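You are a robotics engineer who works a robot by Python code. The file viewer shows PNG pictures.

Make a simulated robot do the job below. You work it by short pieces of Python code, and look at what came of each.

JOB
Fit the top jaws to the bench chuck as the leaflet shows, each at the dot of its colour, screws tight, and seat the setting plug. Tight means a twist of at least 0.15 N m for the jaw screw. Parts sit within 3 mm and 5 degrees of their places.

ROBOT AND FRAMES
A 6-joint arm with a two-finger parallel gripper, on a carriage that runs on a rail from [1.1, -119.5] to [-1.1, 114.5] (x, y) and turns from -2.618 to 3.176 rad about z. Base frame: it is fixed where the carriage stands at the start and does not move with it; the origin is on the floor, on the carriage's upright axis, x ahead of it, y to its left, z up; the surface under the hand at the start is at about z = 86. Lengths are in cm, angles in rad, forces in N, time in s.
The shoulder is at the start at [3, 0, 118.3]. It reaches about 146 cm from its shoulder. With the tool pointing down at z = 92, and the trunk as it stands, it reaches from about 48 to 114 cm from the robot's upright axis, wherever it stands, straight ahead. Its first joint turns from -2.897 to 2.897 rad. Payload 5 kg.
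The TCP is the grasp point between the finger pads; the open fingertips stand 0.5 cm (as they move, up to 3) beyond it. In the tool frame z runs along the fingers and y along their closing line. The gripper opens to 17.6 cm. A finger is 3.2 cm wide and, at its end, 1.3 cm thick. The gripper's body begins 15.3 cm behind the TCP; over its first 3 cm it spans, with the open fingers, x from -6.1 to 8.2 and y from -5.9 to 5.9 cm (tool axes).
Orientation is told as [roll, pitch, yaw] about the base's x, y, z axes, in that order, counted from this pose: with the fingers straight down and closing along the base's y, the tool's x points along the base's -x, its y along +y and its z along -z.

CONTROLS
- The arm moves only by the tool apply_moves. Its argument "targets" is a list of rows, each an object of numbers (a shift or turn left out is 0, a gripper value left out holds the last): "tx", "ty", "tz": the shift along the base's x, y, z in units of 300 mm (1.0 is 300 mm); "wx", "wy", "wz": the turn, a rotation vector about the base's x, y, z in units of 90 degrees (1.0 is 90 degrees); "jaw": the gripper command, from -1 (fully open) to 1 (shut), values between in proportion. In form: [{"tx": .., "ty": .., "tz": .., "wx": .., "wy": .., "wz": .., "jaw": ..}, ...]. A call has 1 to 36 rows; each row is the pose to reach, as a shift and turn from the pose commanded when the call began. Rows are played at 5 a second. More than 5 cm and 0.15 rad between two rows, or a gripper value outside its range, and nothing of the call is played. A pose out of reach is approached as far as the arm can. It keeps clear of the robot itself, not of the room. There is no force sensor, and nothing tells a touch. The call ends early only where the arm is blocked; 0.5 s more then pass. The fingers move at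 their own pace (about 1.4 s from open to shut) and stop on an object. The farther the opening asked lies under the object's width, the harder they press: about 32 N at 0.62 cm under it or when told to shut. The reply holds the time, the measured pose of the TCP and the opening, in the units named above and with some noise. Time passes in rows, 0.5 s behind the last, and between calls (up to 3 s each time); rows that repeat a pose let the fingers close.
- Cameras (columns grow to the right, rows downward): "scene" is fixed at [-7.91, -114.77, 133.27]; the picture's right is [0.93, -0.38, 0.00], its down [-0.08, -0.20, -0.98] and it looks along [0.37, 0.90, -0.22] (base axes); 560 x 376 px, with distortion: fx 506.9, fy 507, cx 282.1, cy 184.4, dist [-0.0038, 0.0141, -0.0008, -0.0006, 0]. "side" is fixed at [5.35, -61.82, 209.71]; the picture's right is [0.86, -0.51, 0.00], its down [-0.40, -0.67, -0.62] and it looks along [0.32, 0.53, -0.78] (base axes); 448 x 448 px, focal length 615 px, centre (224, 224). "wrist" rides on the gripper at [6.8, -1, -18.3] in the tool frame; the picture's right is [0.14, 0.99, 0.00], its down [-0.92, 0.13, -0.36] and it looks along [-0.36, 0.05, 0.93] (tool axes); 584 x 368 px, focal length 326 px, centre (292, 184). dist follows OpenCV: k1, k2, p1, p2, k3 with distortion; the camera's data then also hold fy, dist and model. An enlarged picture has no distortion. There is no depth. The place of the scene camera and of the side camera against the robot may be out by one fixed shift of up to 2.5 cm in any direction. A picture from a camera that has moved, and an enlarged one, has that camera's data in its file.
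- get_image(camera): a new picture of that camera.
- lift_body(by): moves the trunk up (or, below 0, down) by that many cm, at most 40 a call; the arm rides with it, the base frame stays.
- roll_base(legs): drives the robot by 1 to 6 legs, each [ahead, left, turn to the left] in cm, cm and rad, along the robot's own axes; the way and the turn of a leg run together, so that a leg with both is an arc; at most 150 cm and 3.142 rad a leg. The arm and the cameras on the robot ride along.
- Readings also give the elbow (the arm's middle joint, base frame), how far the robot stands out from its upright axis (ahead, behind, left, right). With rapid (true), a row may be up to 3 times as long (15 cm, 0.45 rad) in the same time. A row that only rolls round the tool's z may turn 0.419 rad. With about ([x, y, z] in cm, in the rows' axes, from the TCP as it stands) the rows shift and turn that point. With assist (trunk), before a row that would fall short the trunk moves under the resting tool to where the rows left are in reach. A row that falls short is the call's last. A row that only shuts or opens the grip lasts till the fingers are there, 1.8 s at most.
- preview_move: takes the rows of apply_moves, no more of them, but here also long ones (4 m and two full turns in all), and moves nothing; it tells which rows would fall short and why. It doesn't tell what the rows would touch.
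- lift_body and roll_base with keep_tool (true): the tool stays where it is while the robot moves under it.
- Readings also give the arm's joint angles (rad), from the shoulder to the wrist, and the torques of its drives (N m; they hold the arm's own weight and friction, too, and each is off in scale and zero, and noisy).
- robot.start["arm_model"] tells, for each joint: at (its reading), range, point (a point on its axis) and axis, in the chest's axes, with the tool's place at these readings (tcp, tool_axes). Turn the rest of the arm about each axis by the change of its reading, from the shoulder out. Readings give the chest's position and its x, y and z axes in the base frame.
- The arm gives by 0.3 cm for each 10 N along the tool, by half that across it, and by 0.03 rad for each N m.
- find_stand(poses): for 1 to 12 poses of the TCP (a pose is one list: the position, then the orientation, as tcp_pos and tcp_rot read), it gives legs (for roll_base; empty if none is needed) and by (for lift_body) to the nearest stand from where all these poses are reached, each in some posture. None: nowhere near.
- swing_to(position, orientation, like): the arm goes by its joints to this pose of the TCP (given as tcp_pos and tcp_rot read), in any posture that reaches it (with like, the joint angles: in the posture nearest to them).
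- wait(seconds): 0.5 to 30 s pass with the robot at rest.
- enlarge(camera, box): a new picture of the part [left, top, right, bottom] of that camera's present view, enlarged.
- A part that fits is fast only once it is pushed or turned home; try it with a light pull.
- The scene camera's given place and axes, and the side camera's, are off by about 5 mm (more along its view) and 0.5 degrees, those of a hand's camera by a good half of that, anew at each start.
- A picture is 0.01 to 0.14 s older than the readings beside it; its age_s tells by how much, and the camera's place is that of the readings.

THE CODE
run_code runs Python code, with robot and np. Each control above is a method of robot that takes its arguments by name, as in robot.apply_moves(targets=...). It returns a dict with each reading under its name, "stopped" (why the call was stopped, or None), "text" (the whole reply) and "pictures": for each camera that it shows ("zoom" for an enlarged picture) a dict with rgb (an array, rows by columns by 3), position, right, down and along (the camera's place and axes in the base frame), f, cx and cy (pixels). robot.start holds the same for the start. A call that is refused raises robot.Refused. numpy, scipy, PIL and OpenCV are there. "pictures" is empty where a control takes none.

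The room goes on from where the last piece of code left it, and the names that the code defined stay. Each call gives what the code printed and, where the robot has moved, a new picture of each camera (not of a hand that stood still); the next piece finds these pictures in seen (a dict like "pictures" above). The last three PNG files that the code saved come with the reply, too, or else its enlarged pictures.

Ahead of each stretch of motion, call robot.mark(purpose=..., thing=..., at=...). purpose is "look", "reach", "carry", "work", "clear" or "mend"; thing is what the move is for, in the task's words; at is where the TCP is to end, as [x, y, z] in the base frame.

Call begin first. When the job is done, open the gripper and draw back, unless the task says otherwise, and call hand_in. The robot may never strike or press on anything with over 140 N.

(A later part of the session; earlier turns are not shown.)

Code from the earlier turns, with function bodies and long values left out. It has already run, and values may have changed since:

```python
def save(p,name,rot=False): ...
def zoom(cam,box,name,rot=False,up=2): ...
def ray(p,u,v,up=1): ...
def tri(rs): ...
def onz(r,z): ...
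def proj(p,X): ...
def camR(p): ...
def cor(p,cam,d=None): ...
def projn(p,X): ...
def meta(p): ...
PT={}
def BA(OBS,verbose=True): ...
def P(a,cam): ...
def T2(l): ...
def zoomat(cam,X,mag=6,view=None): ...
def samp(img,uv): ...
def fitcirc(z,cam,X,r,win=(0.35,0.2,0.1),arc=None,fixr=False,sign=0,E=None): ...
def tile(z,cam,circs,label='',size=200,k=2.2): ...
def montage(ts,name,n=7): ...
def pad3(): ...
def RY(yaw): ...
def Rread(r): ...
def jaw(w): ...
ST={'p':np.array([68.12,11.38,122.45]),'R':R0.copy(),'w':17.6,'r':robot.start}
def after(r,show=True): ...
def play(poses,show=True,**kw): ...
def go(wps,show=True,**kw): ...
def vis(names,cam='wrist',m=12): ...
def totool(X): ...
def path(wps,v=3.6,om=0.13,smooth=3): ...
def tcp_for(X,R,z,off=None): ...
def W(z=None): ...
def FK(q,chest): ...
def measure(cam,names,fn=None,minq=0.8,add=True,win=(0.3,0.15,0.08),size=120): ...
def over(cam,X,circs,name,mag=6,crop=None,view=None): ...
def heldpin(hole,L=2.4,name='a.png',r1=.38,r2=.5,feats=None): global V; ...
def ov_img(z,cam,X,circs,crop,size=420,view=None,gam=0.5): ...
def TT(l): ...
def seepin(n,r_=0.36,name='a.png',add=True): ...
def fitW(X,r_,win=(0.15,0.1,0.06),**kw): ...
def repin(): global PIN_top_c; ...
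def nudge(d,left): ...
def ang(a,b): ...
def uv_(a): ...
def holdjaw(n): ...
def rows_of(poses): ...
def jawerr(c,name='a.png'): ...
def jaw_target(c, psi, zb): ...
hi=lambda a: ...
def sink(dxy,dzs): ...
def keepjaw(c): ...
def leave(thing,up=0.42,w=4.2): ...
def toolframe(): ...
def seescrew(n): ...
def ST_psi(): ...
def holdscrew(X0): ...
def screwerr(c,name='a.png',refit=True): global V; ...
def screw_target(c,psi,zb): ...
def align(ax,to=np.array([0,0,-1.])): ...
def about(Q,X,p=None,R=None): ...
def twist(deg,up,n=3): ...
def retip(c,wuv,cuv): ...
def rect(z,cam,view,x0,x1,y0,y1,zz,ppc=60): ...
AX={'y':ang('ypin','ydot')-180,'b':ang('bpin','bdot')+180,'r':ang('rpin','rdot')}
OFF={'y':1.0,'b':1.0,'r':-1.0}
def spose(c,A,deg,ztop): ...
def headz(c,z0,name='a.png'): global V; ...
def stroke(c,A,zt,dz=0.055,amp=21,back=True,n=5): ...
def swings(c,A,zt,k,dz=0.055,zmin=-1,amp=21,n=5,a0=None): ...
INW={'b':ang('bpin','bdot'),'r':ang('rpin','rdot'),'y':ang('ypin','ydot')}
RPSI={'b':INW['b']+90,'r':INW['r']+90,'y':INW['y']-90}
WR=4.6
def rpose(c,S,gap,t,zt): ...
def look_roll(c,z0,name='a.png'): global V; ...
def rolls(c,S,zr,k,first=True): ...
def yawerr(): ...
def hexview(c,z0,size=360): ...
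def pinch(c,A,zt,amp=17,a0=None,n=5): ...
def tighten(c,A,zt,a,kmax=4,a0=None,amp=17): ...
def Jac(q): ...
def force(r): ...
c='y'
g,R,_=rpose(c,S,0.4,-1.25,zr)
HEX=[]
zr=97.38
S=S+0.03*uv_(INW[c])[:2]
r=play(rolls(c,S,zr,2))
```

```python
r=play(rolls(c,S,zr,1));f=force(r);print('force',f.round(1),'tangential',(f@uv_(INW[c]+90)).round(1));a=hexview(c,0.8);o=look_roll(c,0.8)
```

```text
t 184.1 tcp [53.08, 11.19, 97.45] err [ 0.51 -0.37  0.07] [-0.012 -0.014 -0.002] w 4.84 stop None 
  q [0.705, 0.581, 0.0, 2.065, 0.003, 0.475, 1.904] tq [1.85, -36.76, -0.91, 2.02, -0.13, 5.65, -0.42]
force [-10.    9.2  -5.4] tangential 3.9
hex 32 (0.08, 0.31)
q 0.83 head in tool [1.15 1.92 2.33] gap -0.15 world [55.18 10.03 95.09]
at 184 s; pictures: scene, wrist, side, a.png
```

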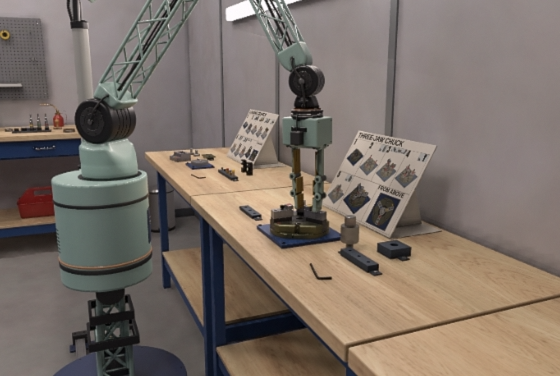

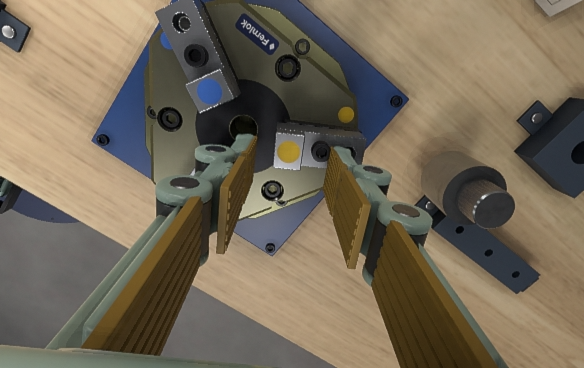

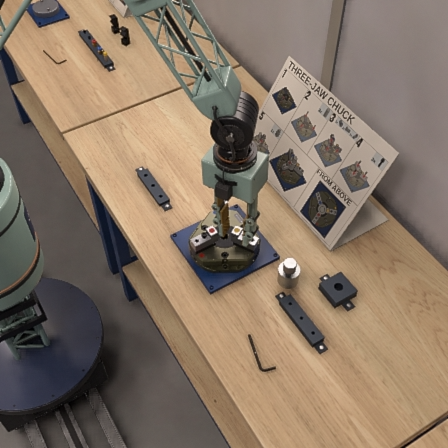

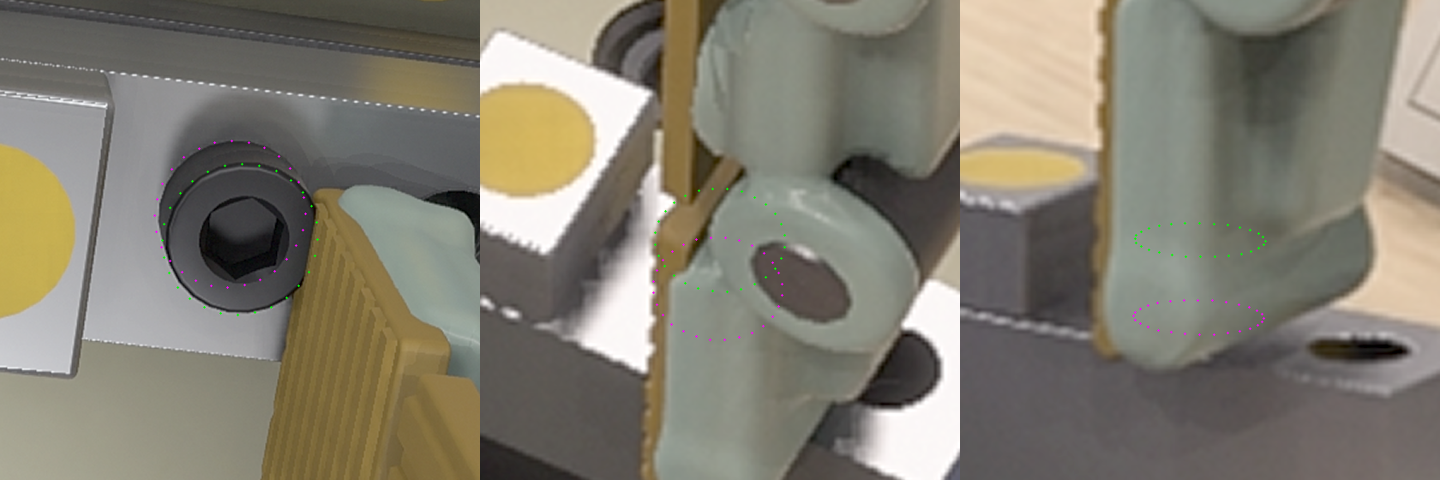

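```python
AX['y']=INW['y']-180;OFF['y']=0.88
A=np.array([55.10,10.04]);zt=95.12
g,R=spose(c,A,17,zt)
robot.mark(purpose='work',thing='yellow jaw screw',at=g.round(1).tolist())
p1=rpose(c,S,0.4,1.1,zr)[0]
r=go([(p1,None,None,0.8),(p1+[0,0,2.1],None,None,1.5),(g+[0,0,2.3],R,2.2),(g,None,None,1.0)],smooth=1.5,om=0.145)
HEX=[];a=hexview(c,0.8);o=look_roll(c,0.8)
```

```text
t 188.4 tcp [55.99, 9.48, 97.18] err [0.24 0.03 0.13] [-0.     0.003  0.003] w 2.17 stop None 
  q [0.695, 0.623, 0.0, 1.974, -0.009, 0.546, 0.051] tq [2.09, -40.78, 1.92, -5.71, 0.01, 0.99, -0.39]
hex 36 (0.04, 0.32)
q 0.78 head in tool [ 0.99 -0.    2.07] gap 0.43 world [55.19 10.05 95.1 ]
at 188 s; pictures: scene, wrist, side, a.png
```

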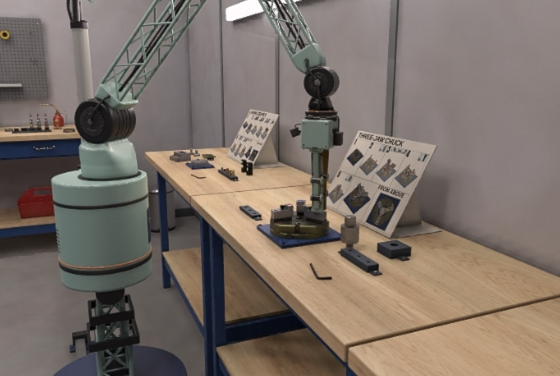

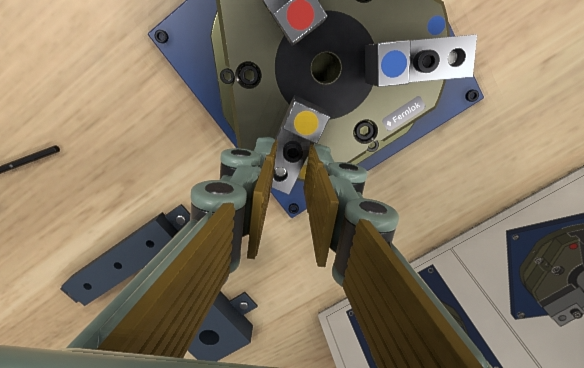

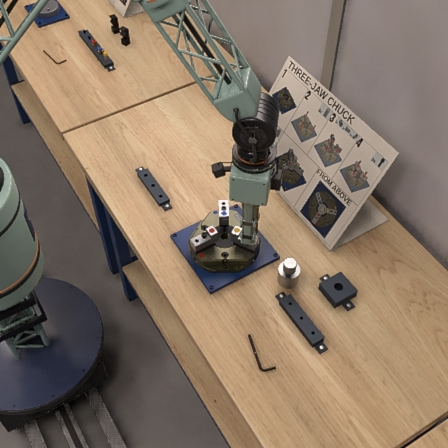

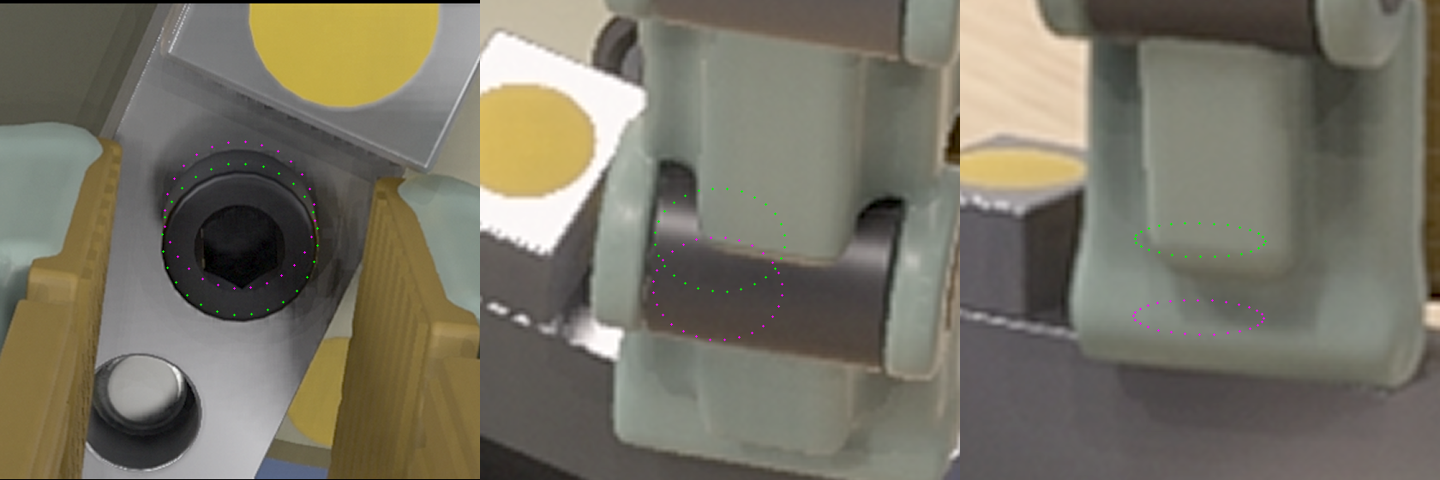

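```python
A=A+0.07*uv_(INW[c])[:2];zt=95.02
r=play([spose(c,A,17,zt)+(2.2,)],show=False)
def tighten(c,A,zt,a,kmax=4,a0=None,amp=17):
    for k in range(kmax):
        r=pinch(c,A,zt,amp=amp,a0=a0);a0=None
        if r['grip_width']<1.0: print('slipped off');break
        b=hexview(c,0.8);turn=(a-b+10)%60-10;a=b;print('   turned',turn)
        if turn<20: break
    return a
a=tighten(c,A,zt,33,kmax=4,a0=17);montage(HEX,'b.png',5);o=look_roll(c,0.8)
```

```text
t 190.9 tcp [55.43, 9.21, 97.12] err [ 0.16 -0.03  0.17] [-0.001 -0.     0.006] w 1.27 stop None 
  q [0.705, 0.621, 0.0, 1.984, -0.002, 0.536, 0.625] tq [4.05, -38.41, 0.66, -6.29, -0.06, 0.78, -0.46]
hex 46 (0.0, 0.31)
   turned 47
t 194.2 tcp [55.42, 9.26, 97.12] err [0.15 0.02 0.17] [0.    0.    0.009] w 1.27 stop None 
  q [0.705, 0.621, 0.0, 1.984, 0.0, 0.536, 0.62] tq [3.56, -41.93, 0.76, -5.65, 0.21, 0.32, 0.17]
hex 23 (0.0, 0.31)
   turned 23
t 197.5 tcp [55.4, 9.38, 96.96] err [0.13 0.14 0.01] [-0.002 -0.     0.008] w 1.27 stop None 
  q [0.703, 0.621, 0.0, 1.984, -0.002, 0.536, 0.625] tq [3.99, -42.23, -0.1, -8.57, 0.46, 0.3, -0.75]
hex 50 (0.0, 0.32)
   turned 33
t 200.7 tcp [55.41, 9.39, 96.96] err [0.14 0.15 0.01] [ 0.001 -0.001  0.013] w 1.32 stop None 
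  q [0.703, 0.621, 0.0, 1.984, -0.002, 0.536, 0.616] tq [3.45, -41.43, -1.03, -7.2, 0.05, 0.19, 0.28]
hex 18 (0.0, 0.31)
   turned 32
q 0.6 head in tool [ 0.8  -0.01  2.02] gap 0.0 world [55.19 10.03 95.05]
at 201 s; pictures: scene, wrist, side, b.png, a.png
```

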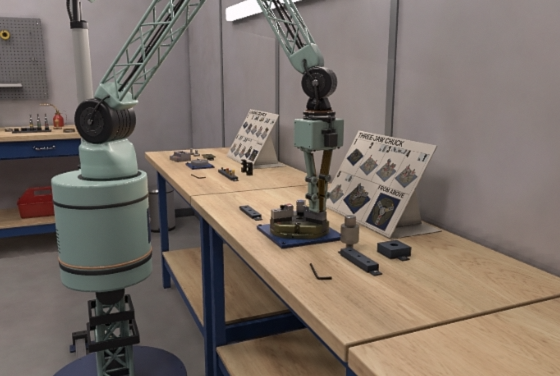

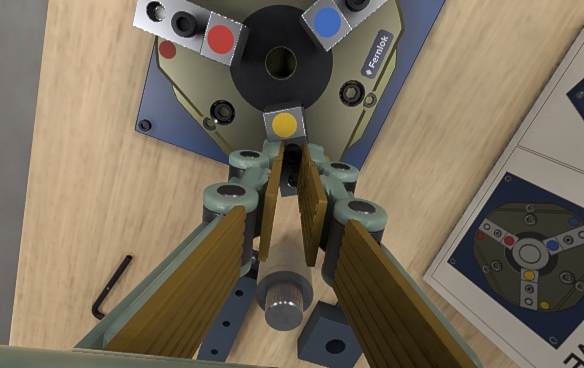

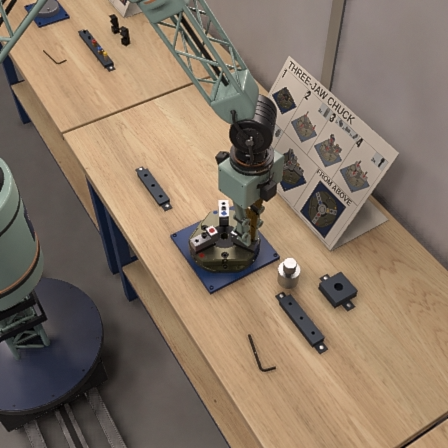

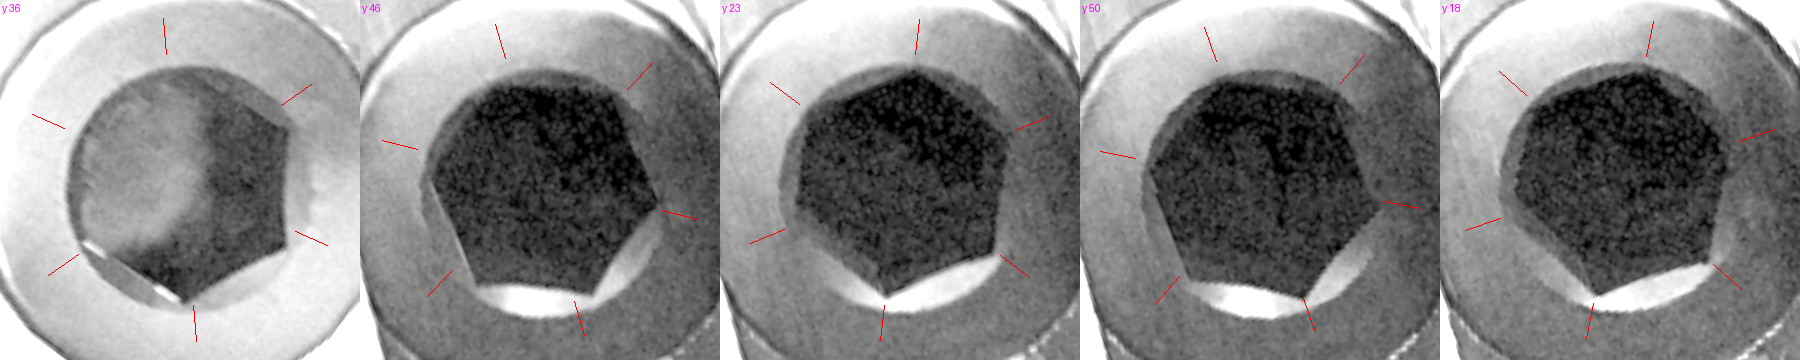

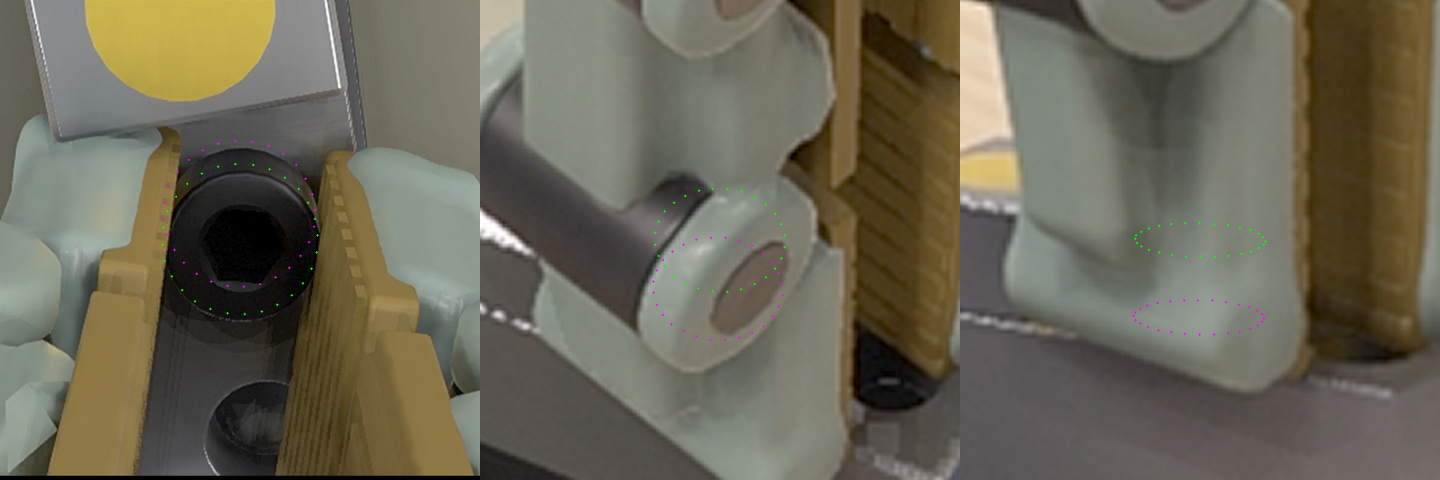

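```python
A=A-0.12*uv_(INW[c])[:2]+[-0.03,-0.03]
HEX=HEX[-1:]
a=tighten(c,A,zt,18,kmax=3);montage(HEX,'b.png',5);o=look_roll(c,0.8)
```

```text
t 203.9 tcp [55.46, 9.25, 97.19] err [0.16 0.14 0.24] [ 0.002 -0.001  0.009] w 1.27 stop None 
  q [0.705, 0.621, 0.0, 1.981, 0.005, 0.539, 0.616] tq [3.59, -42.18, -1.18, -8.67, 0.19, -1.29, -0.35]
hex 52 (0.0, 0.31)
   turned 26
t 207.2 tcp [55.47, 9.2, 97.19] err [0.17 0.09 0.24] [ 0.002 -0.001  0.009] w 1.27 stop None 
  q [0.705, 0.623, 0.0, 1.981, 0.003, 0.539, 0.618] tq [3.73, -40.97, -0.12, -7.67, -0.15, -1.11, -0.04]
hex 31 (0.0, 0.32)
   turned 21
t 210.6 tcp [55.46, 9.27, 97.19] err [0.16 0.16 0.24] [ 0.004 -0.002  0.012] w 1.27 stop None 
  q [0.705, 0.621, 0.0, 1.983, 0.007, 0.539, 0.611] tq [4.03, -42.68, -0.54, -8.05, 0.27, -0.5, -0.31]
hex 14 (0.0, 0.31)
   turned 17
q 0.72 head in tool [ 0.93 -0.02  1.89] gap -0.04 world [55.17 10.1  94.98]
at 211 s; pictures: scene, wrist, side, b.png, a.png
```

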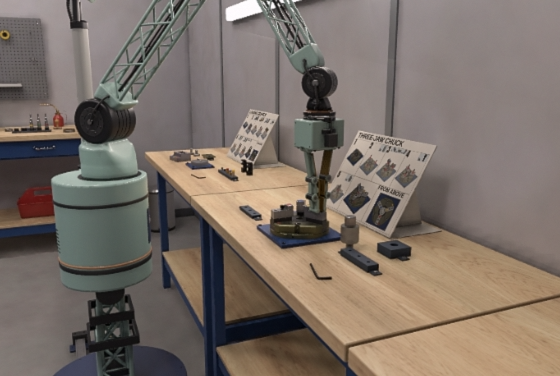

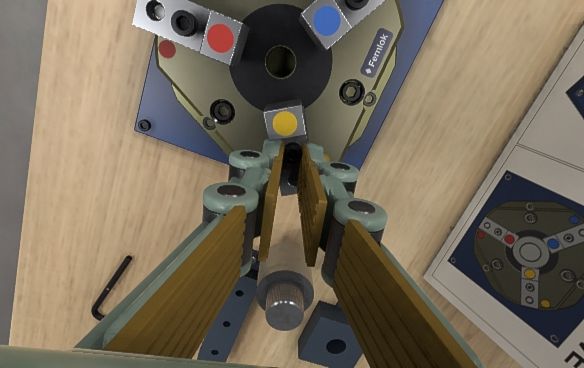

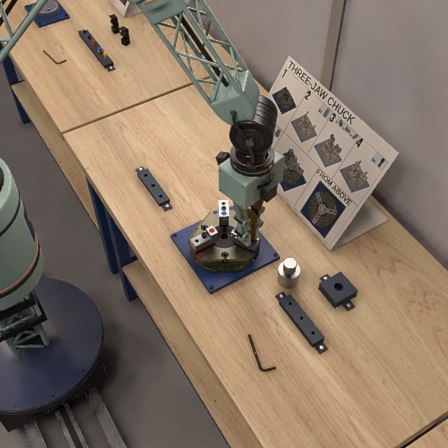

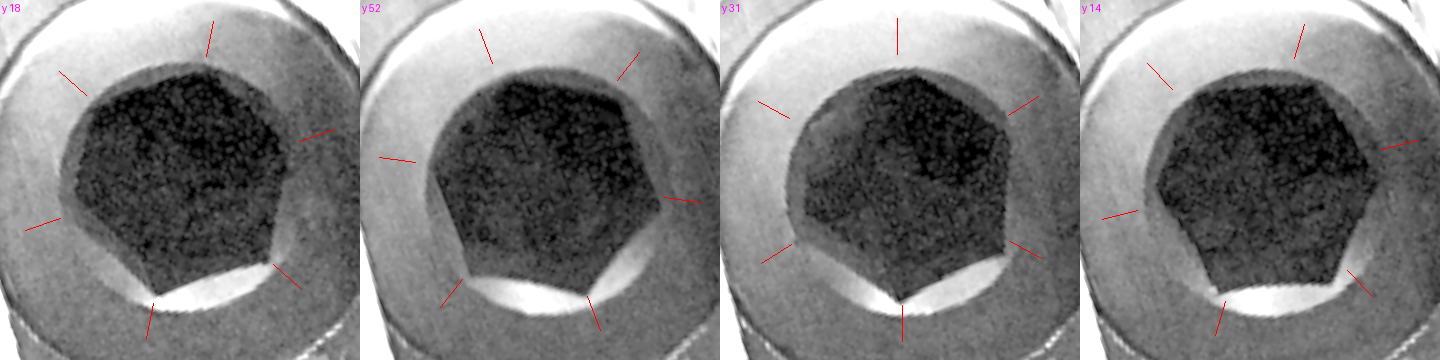

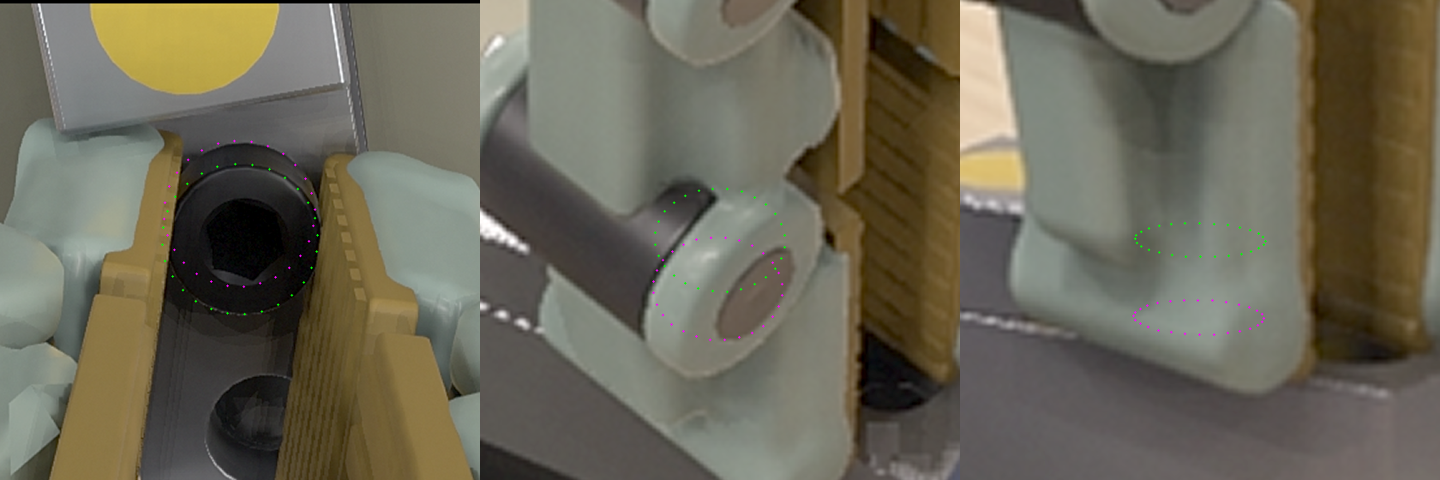

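```python
HEX=HEX[-1:]
r=pinch(c,A,zt);hexview(c,0.8);montage(HEX,'b.png',5)
```

```text
t 213.8 tcp [55.5, 9.18, 97.1] err [0.2  0.07 0.15] [-0.006 -0.     0.012] w 1.27 stop None 
  q [0.703, 0.621, 0.0, 1.983, -0.009, 0.536, 0.627] tq [3.68, -41.83, -1.86, -7.39, 0.35, 0.51, -0.67]
hex 2 (0.0, 0.32)
at 214 s; pictures: scene, wrist, side, b.png
```

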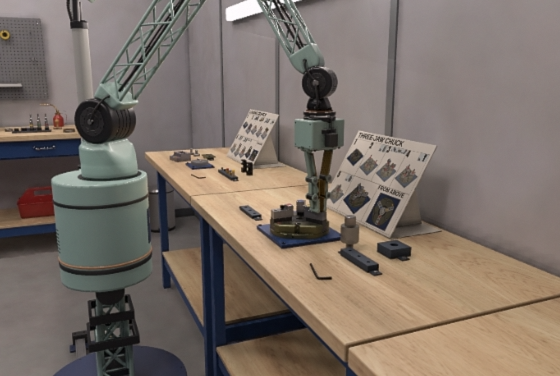

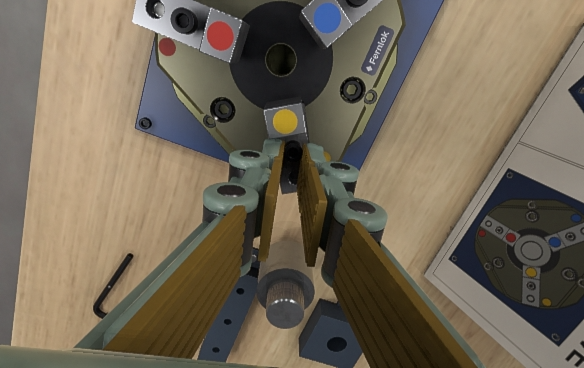

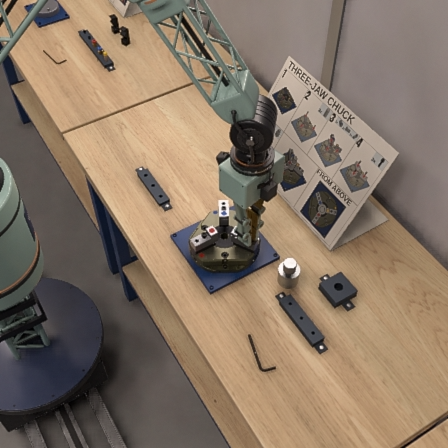

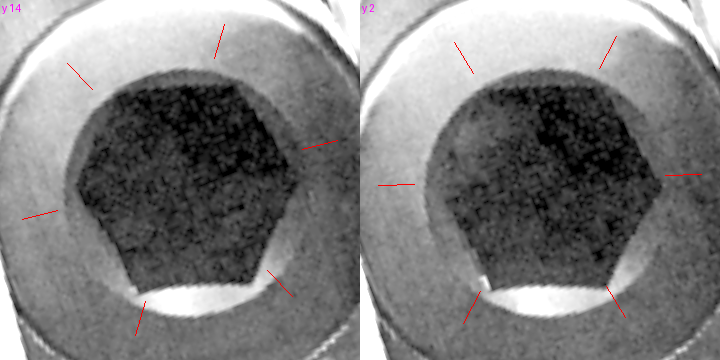

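```python
robot.mark(purpose='clear',thing='yellow jaw screw',at=(ST['p']+[0,0,2.5]).round(1).tolist())
p0=ST['p']+[0,0,0.1];play([(p0,ST['R'],2.2)],show=False)
c='r';S=PT['rscr'][:2]+[-0.05,0.0];zr=97.33
g,R,_=rpose(c,S,0.4,-1.25,zr)
robot.mark(purpose='work',thing='red jaw screw',at=g.round(1).tolist())
r=go([(p0+[0,0,2.7],None,None,1.6),(g+[0,0,2.6],R,WR),(g,None,None,1.0)],smooth=1.5)
HEX=[];hexview(c,1.26);o=look_roll(c,1.26)
```

```text
t 216.9 tcp [48.09, 13.61, 97.44] err [0.19 0.03 0.11] [ 0.001 -0.001  0.004] w 4.58 stop None 
  q [0.726, 0.543, 0.0, 2.171, -0.002, 0.428, 0.833] tq [2.25, -41.26, -0.94, -7.11, 0.24, -0.2, -0.24]
hex 56 (0.0, 0.32)
q 0.82 head in tool [ 1.27 -1.33  1.78] gap 0.31 world [46.7  14.85 95.43]
at 217 s; pictures: scene, wrist, side, a.png
```

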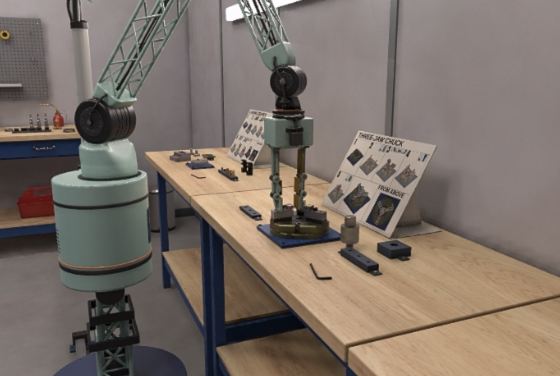

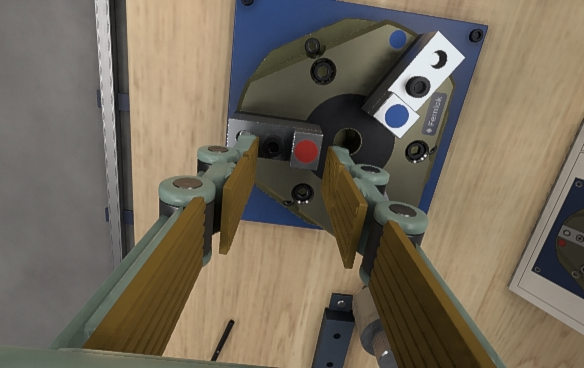

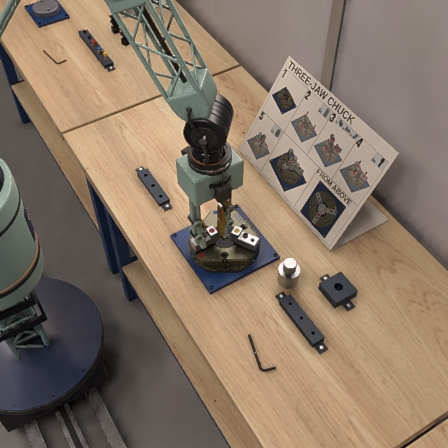

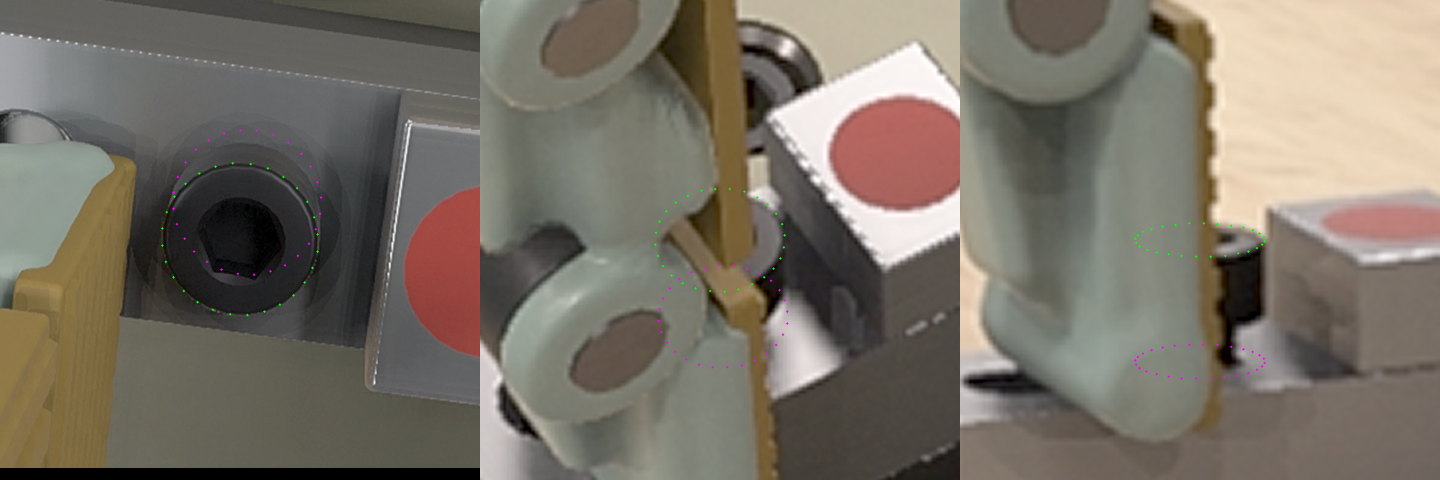

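```python
zr=97.24;S=S-0.04*uv_(INW[c])[:2]
tq0=np.array(ST['r']['joint torques'])
r=play(rolls(c,S,zr,3,first=False));f=force(r);print('force',f.round(1),'tangential',(f@uv_(INW[c]+90)).round(1))
hexview(c,1.04);o=look_roll(c,1.04)
```

```text
t 222.7 tcp [48.69, 16.52, 97.25] err [-0.43  0.23  0.01] [-0.003  0.017 -0.005] w 4.91 stop None 
  q [0.679, 0.538, 0.0, 2.192, -0.03, 0.426, 0.916] tq [-2.52, -41.39, -0.95, -13.15, 1.59, -4.0, -0.42]
force [13.1  0.3 -4.2] tangential 0.2
hex 39 (0.0, 0.3)
q 0.75 head in tool [-1.56 -1.91  1.94] gap -0.1 world [46.71 14.79 95.18]
at 223 s; pictures: scene, wrist, side, a.png
```

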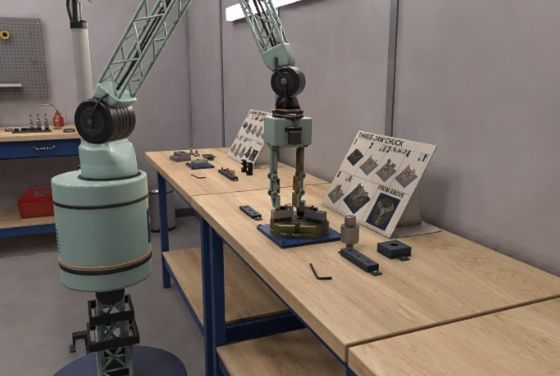

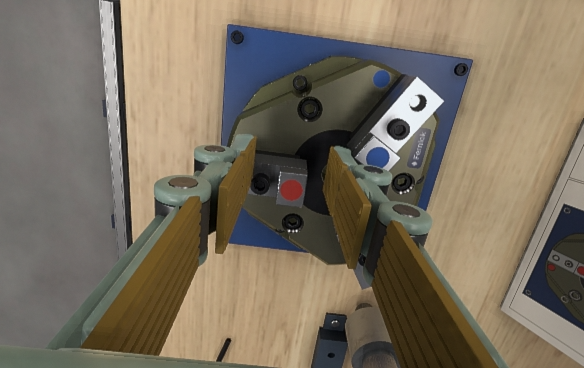

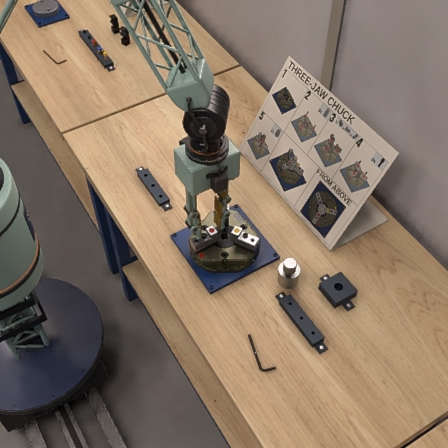

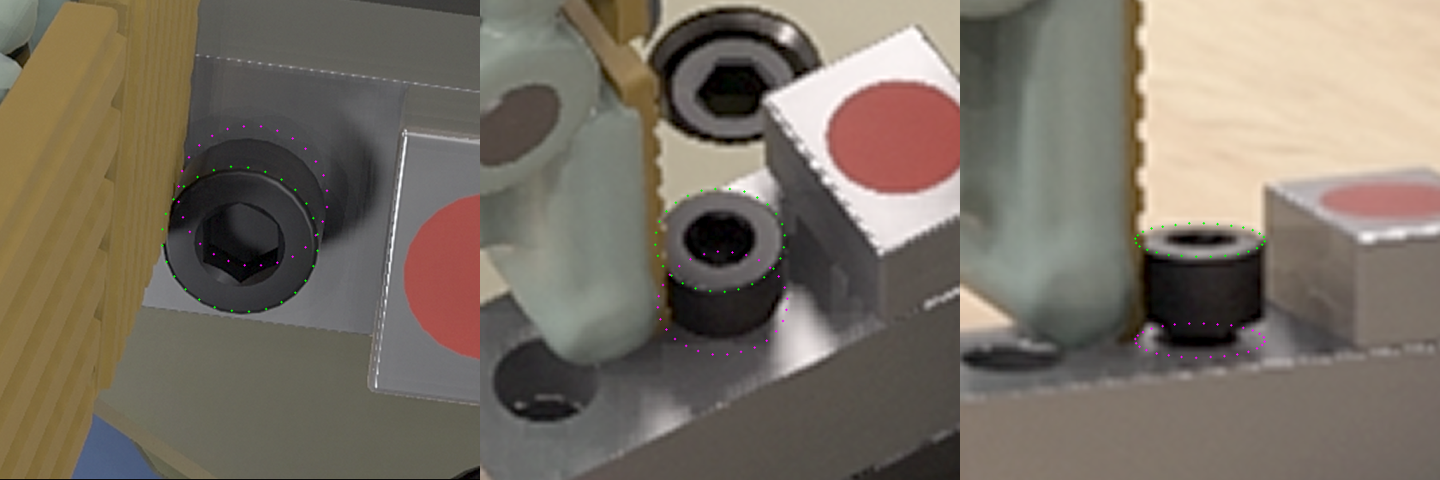

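```python
def rolls(c,S,zr,k,first=True,end=1.45):
    ps=[]
    for j in range(k):
        if first or j: ps+=[rpose(c,S,*x,zr) for x in((-0.2,end-.1),(0.45,end-.3),(0.45,-0.2),(0.35,-1.25))]
        ps+=[rpose(c,S,*x,zr) for x in((-0.35,-1.25),(-0.9,-1.1))]+[rpose(c,S,-0.9,t,zr) for t in np.linspace(-1.1,end,5)[1:]]
    return ps
S=S-0.08*uv_(INW[c]+90)[:2];zr=97.27
r=play(rolls(c,S,zr,3,end=1.3));f=force(r);print('force',f.round(1),'tangential',(f@uv_(INW[c]+90)).round(1))
hexview(c,0.82);o=look_roll(c,0.82)
```

```text
t 229.1 tcp [48.63, 16.21, 97.1] err [-0.51  0.15 -0.17] [-0.003  0.017 -0.004] w 4.91 stop None 
  q [0.682, 0.539, 0.0, 2.189, -0.03, 0.428, 0.911] tq [-2.86, -41.07, -0.59, -12.31, 1.53, -5.1, -0.7]
force [14.8 -0.8 -6.6] tangential -0.9
hex 36 (0.0, 0.3)
q 0.78 head in tool [-1.23 -1.73  2.07] gap 0.07 world [46.75 14.91 94.87]
at 229 s; pictures: scene, wrist, side, a.png
```

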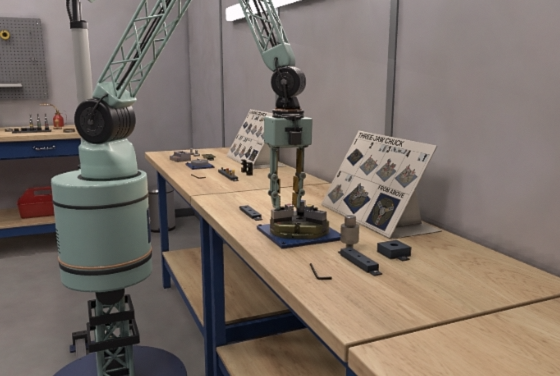

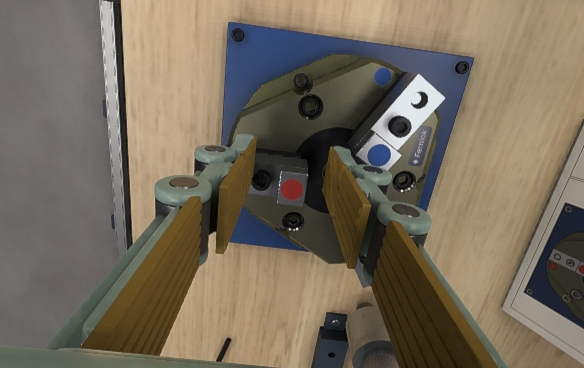

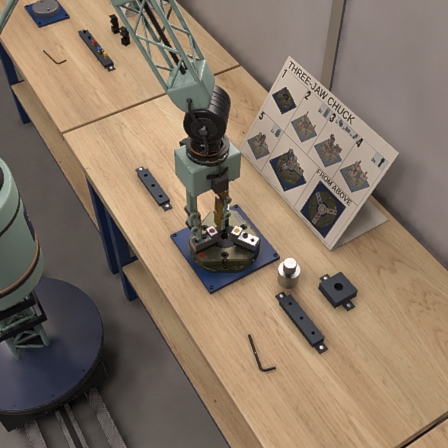

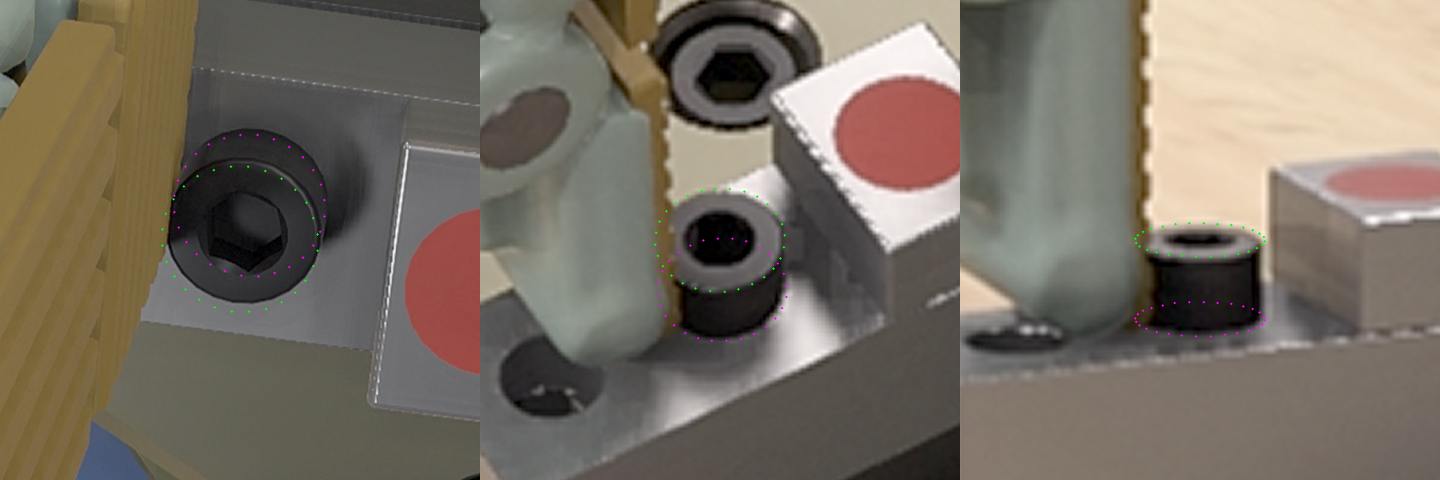

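```python
r=play(rolls(c,S,zr-0.03,1,end=1.3));f=force(r);print('force',f.round(1),'tangential',(f@uv_(INW[c]+90)).round(1))
hexview(c,0.8);o=look_roll(c,0.8);montage(HEX,'b.png')
```

```text
t 231.7 tcp [48.73, 16.06, 97.18] err [-0.41 -0.   -0.06] [-0.004  0.015  0.003] w 4.91 stop None 
  q [0.682, 0.538, 0.0, 2.189, -0.031, 0.426, 0.904] tq [-5.6, -40.03, 0.64, -10.53, 1.54, -4.07, 0.24]
force [14.6  3.3 -7. ] tangential 3.1
hex 33 (0.04, 0.32)
q 0.82 head in tool [-1.13 -1.83  2.1 ] gap -0.03 world [46.76 14.85 94.87]
at 232 s; pictures: scene, wrist, side, a.png, b.png
```

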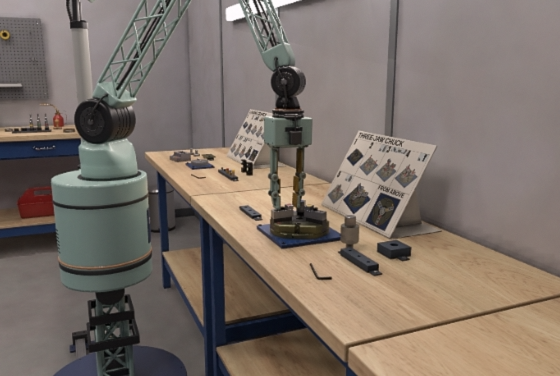

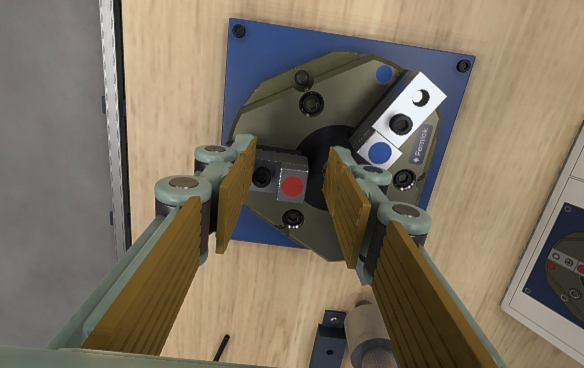

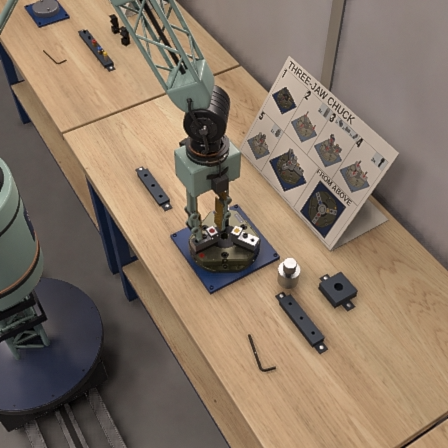

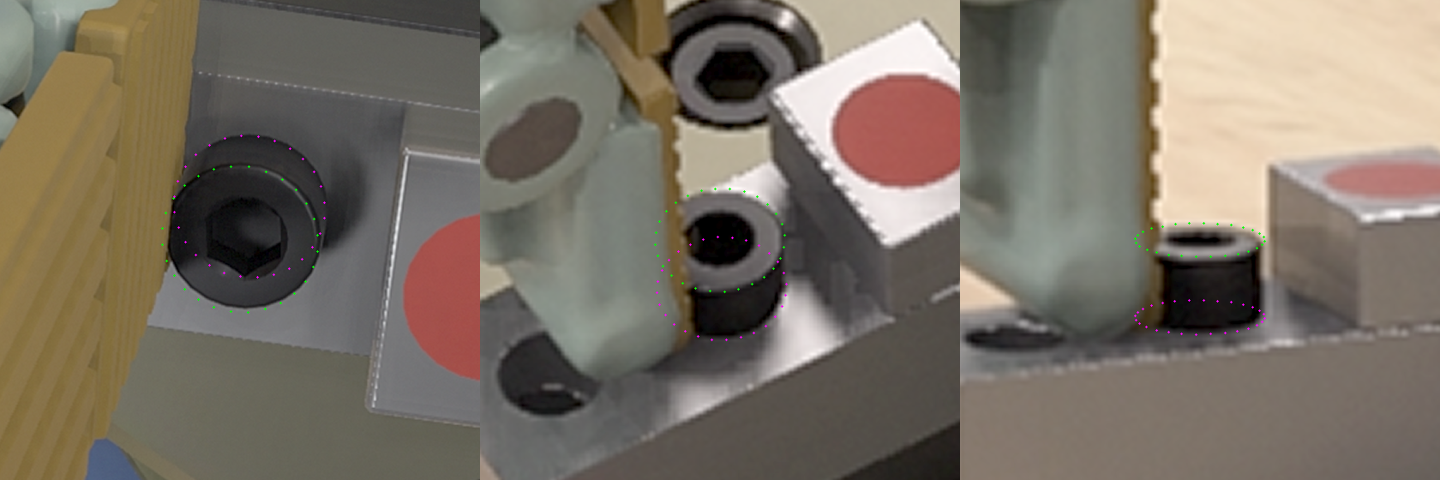

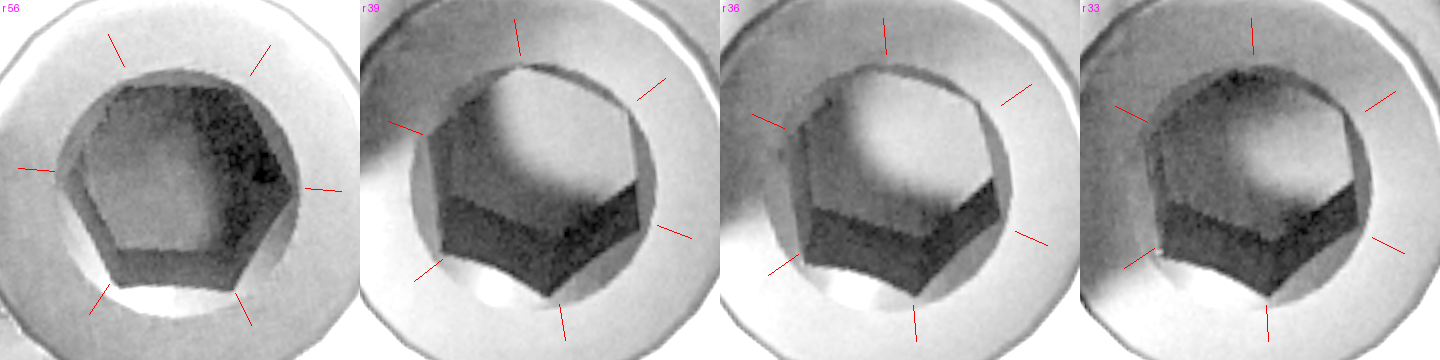

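```python
AX['r']=INW['r'];OFF['r']=-0.92
A=np.array([46.60,14.82]);zt=95.10
g,R=spose(c,A,17,zt)
robot.mark(purpose='work',thing='red jaw screw',at=g.round(1).tolist())
p1=rpose(c,S,0.4,1.1,zr)[0]
r=go([(p1,None,None,0.8),(p1+[0,0,2.2],None,None,1.5),(g+[0,0,2.3],R,2.2),(g,None,None,1.0)],smooth=1.5,om=0.145)
HEX=[];a=hexview(c,0.8);o=look_roll(c,0.8)
```

```text
t 236.1 tcp [45.88, 14.67, 97.2] err [0.16 0.13 0.17] [ 0.004 -0.003  0.002] w 2.19 stop None 
  q [0.742, 0.525, 0.0, 2.224, 0.009, 0.393, -1.056] tq [2.66, -36.09, -0.04, -4.92, 0.26, -0.16, -0.14]
hex 39 (0.08, 0.31)
q 1.0 head in tool [-1.01 -0.05  2.12] gap 0.39 world [46.73 14.83 94.87]
at 236 s; pictures: scene, wrist, side, a.png
```

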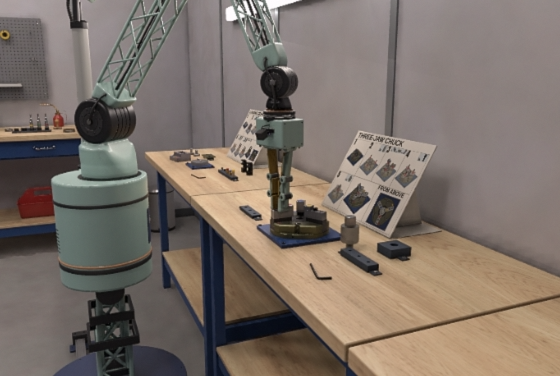

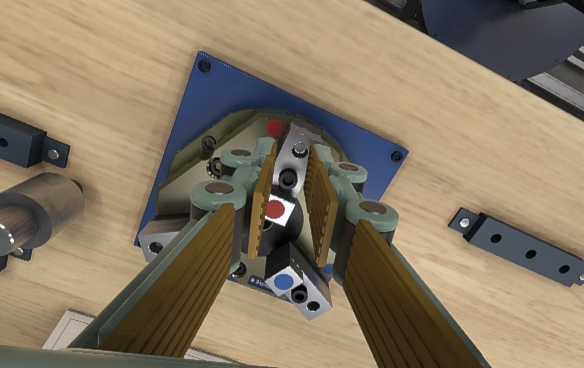

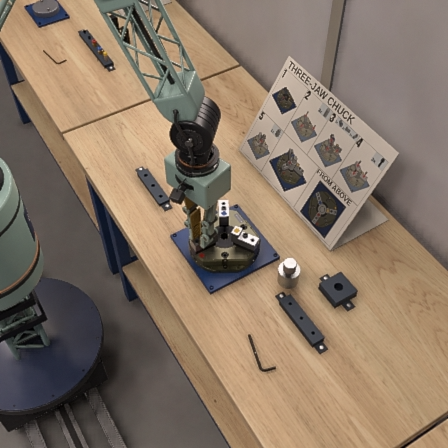

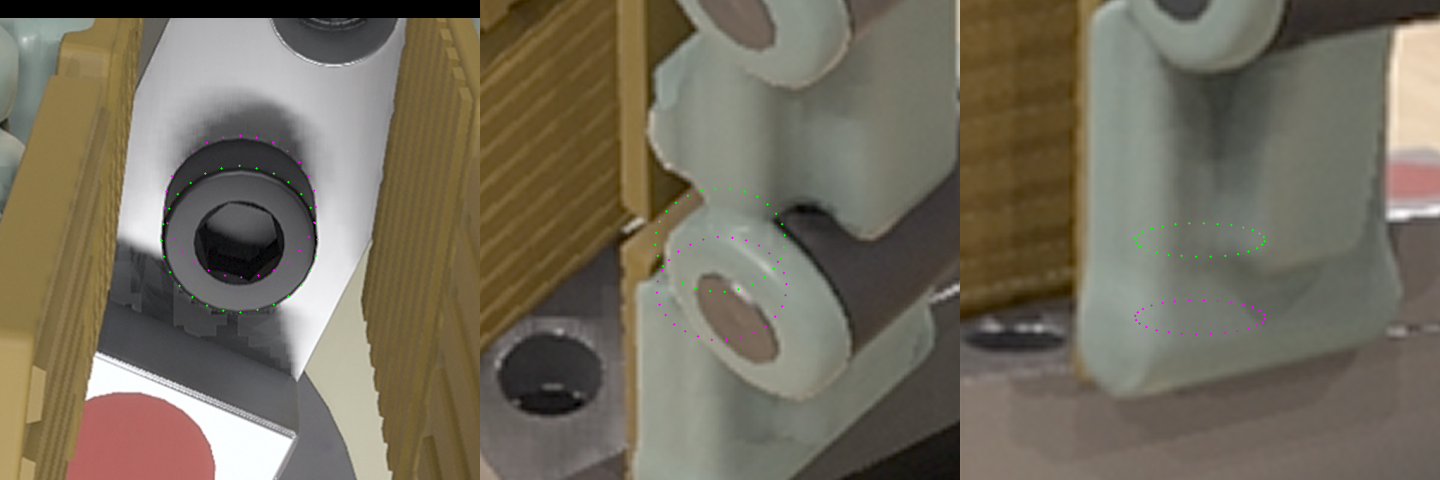

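```python
A=A+[0.06,-0.02];zt=95.0
r=play([spose(c,A,17,zt)+(2.2,)],show=False)
a=tighten(c,A,zt,38,kmax=3,a0=17);montage(HEX,'b.png',5);o=look_roll(c,0.8)
```

```text
t 238.9 tcp [46.06, 15.1, 97.04] err [0.28 0.04 0.11] [ 0.001 -0.     0.008] w 1.25 stop None 
  q [0.733, 0.525, 0.0, 2.229, 0.0, 0.387, -0.452] tq [4.14, -36.0, -0.26, -3.5, 0.31, -0.77, -0.13]
hex 8 (0.04, 0.31)
   turned 30
t 242.0 tcp [45.79, 15.17, 96.97] err [0.01 0.11 0.04] [-0.002 -0.002  0.01 ] w 1.25 stop None 
  q [0.733, 0.524, 0.0, 2.234, -0.003, 0.382, -0.452] tq [3.64, -34.68, 0.27, -6.47, -0.07, -0.58, 0.1]
hex 58 (0.04, 0.31)
   turned 10
q 1.0 head in tool [-1.03  0.01  1.91] gap -0.03 world [46.74 14.9  94.8 ]
at 242 s; pictures: scene, wrist, side, b.png, a.png
```

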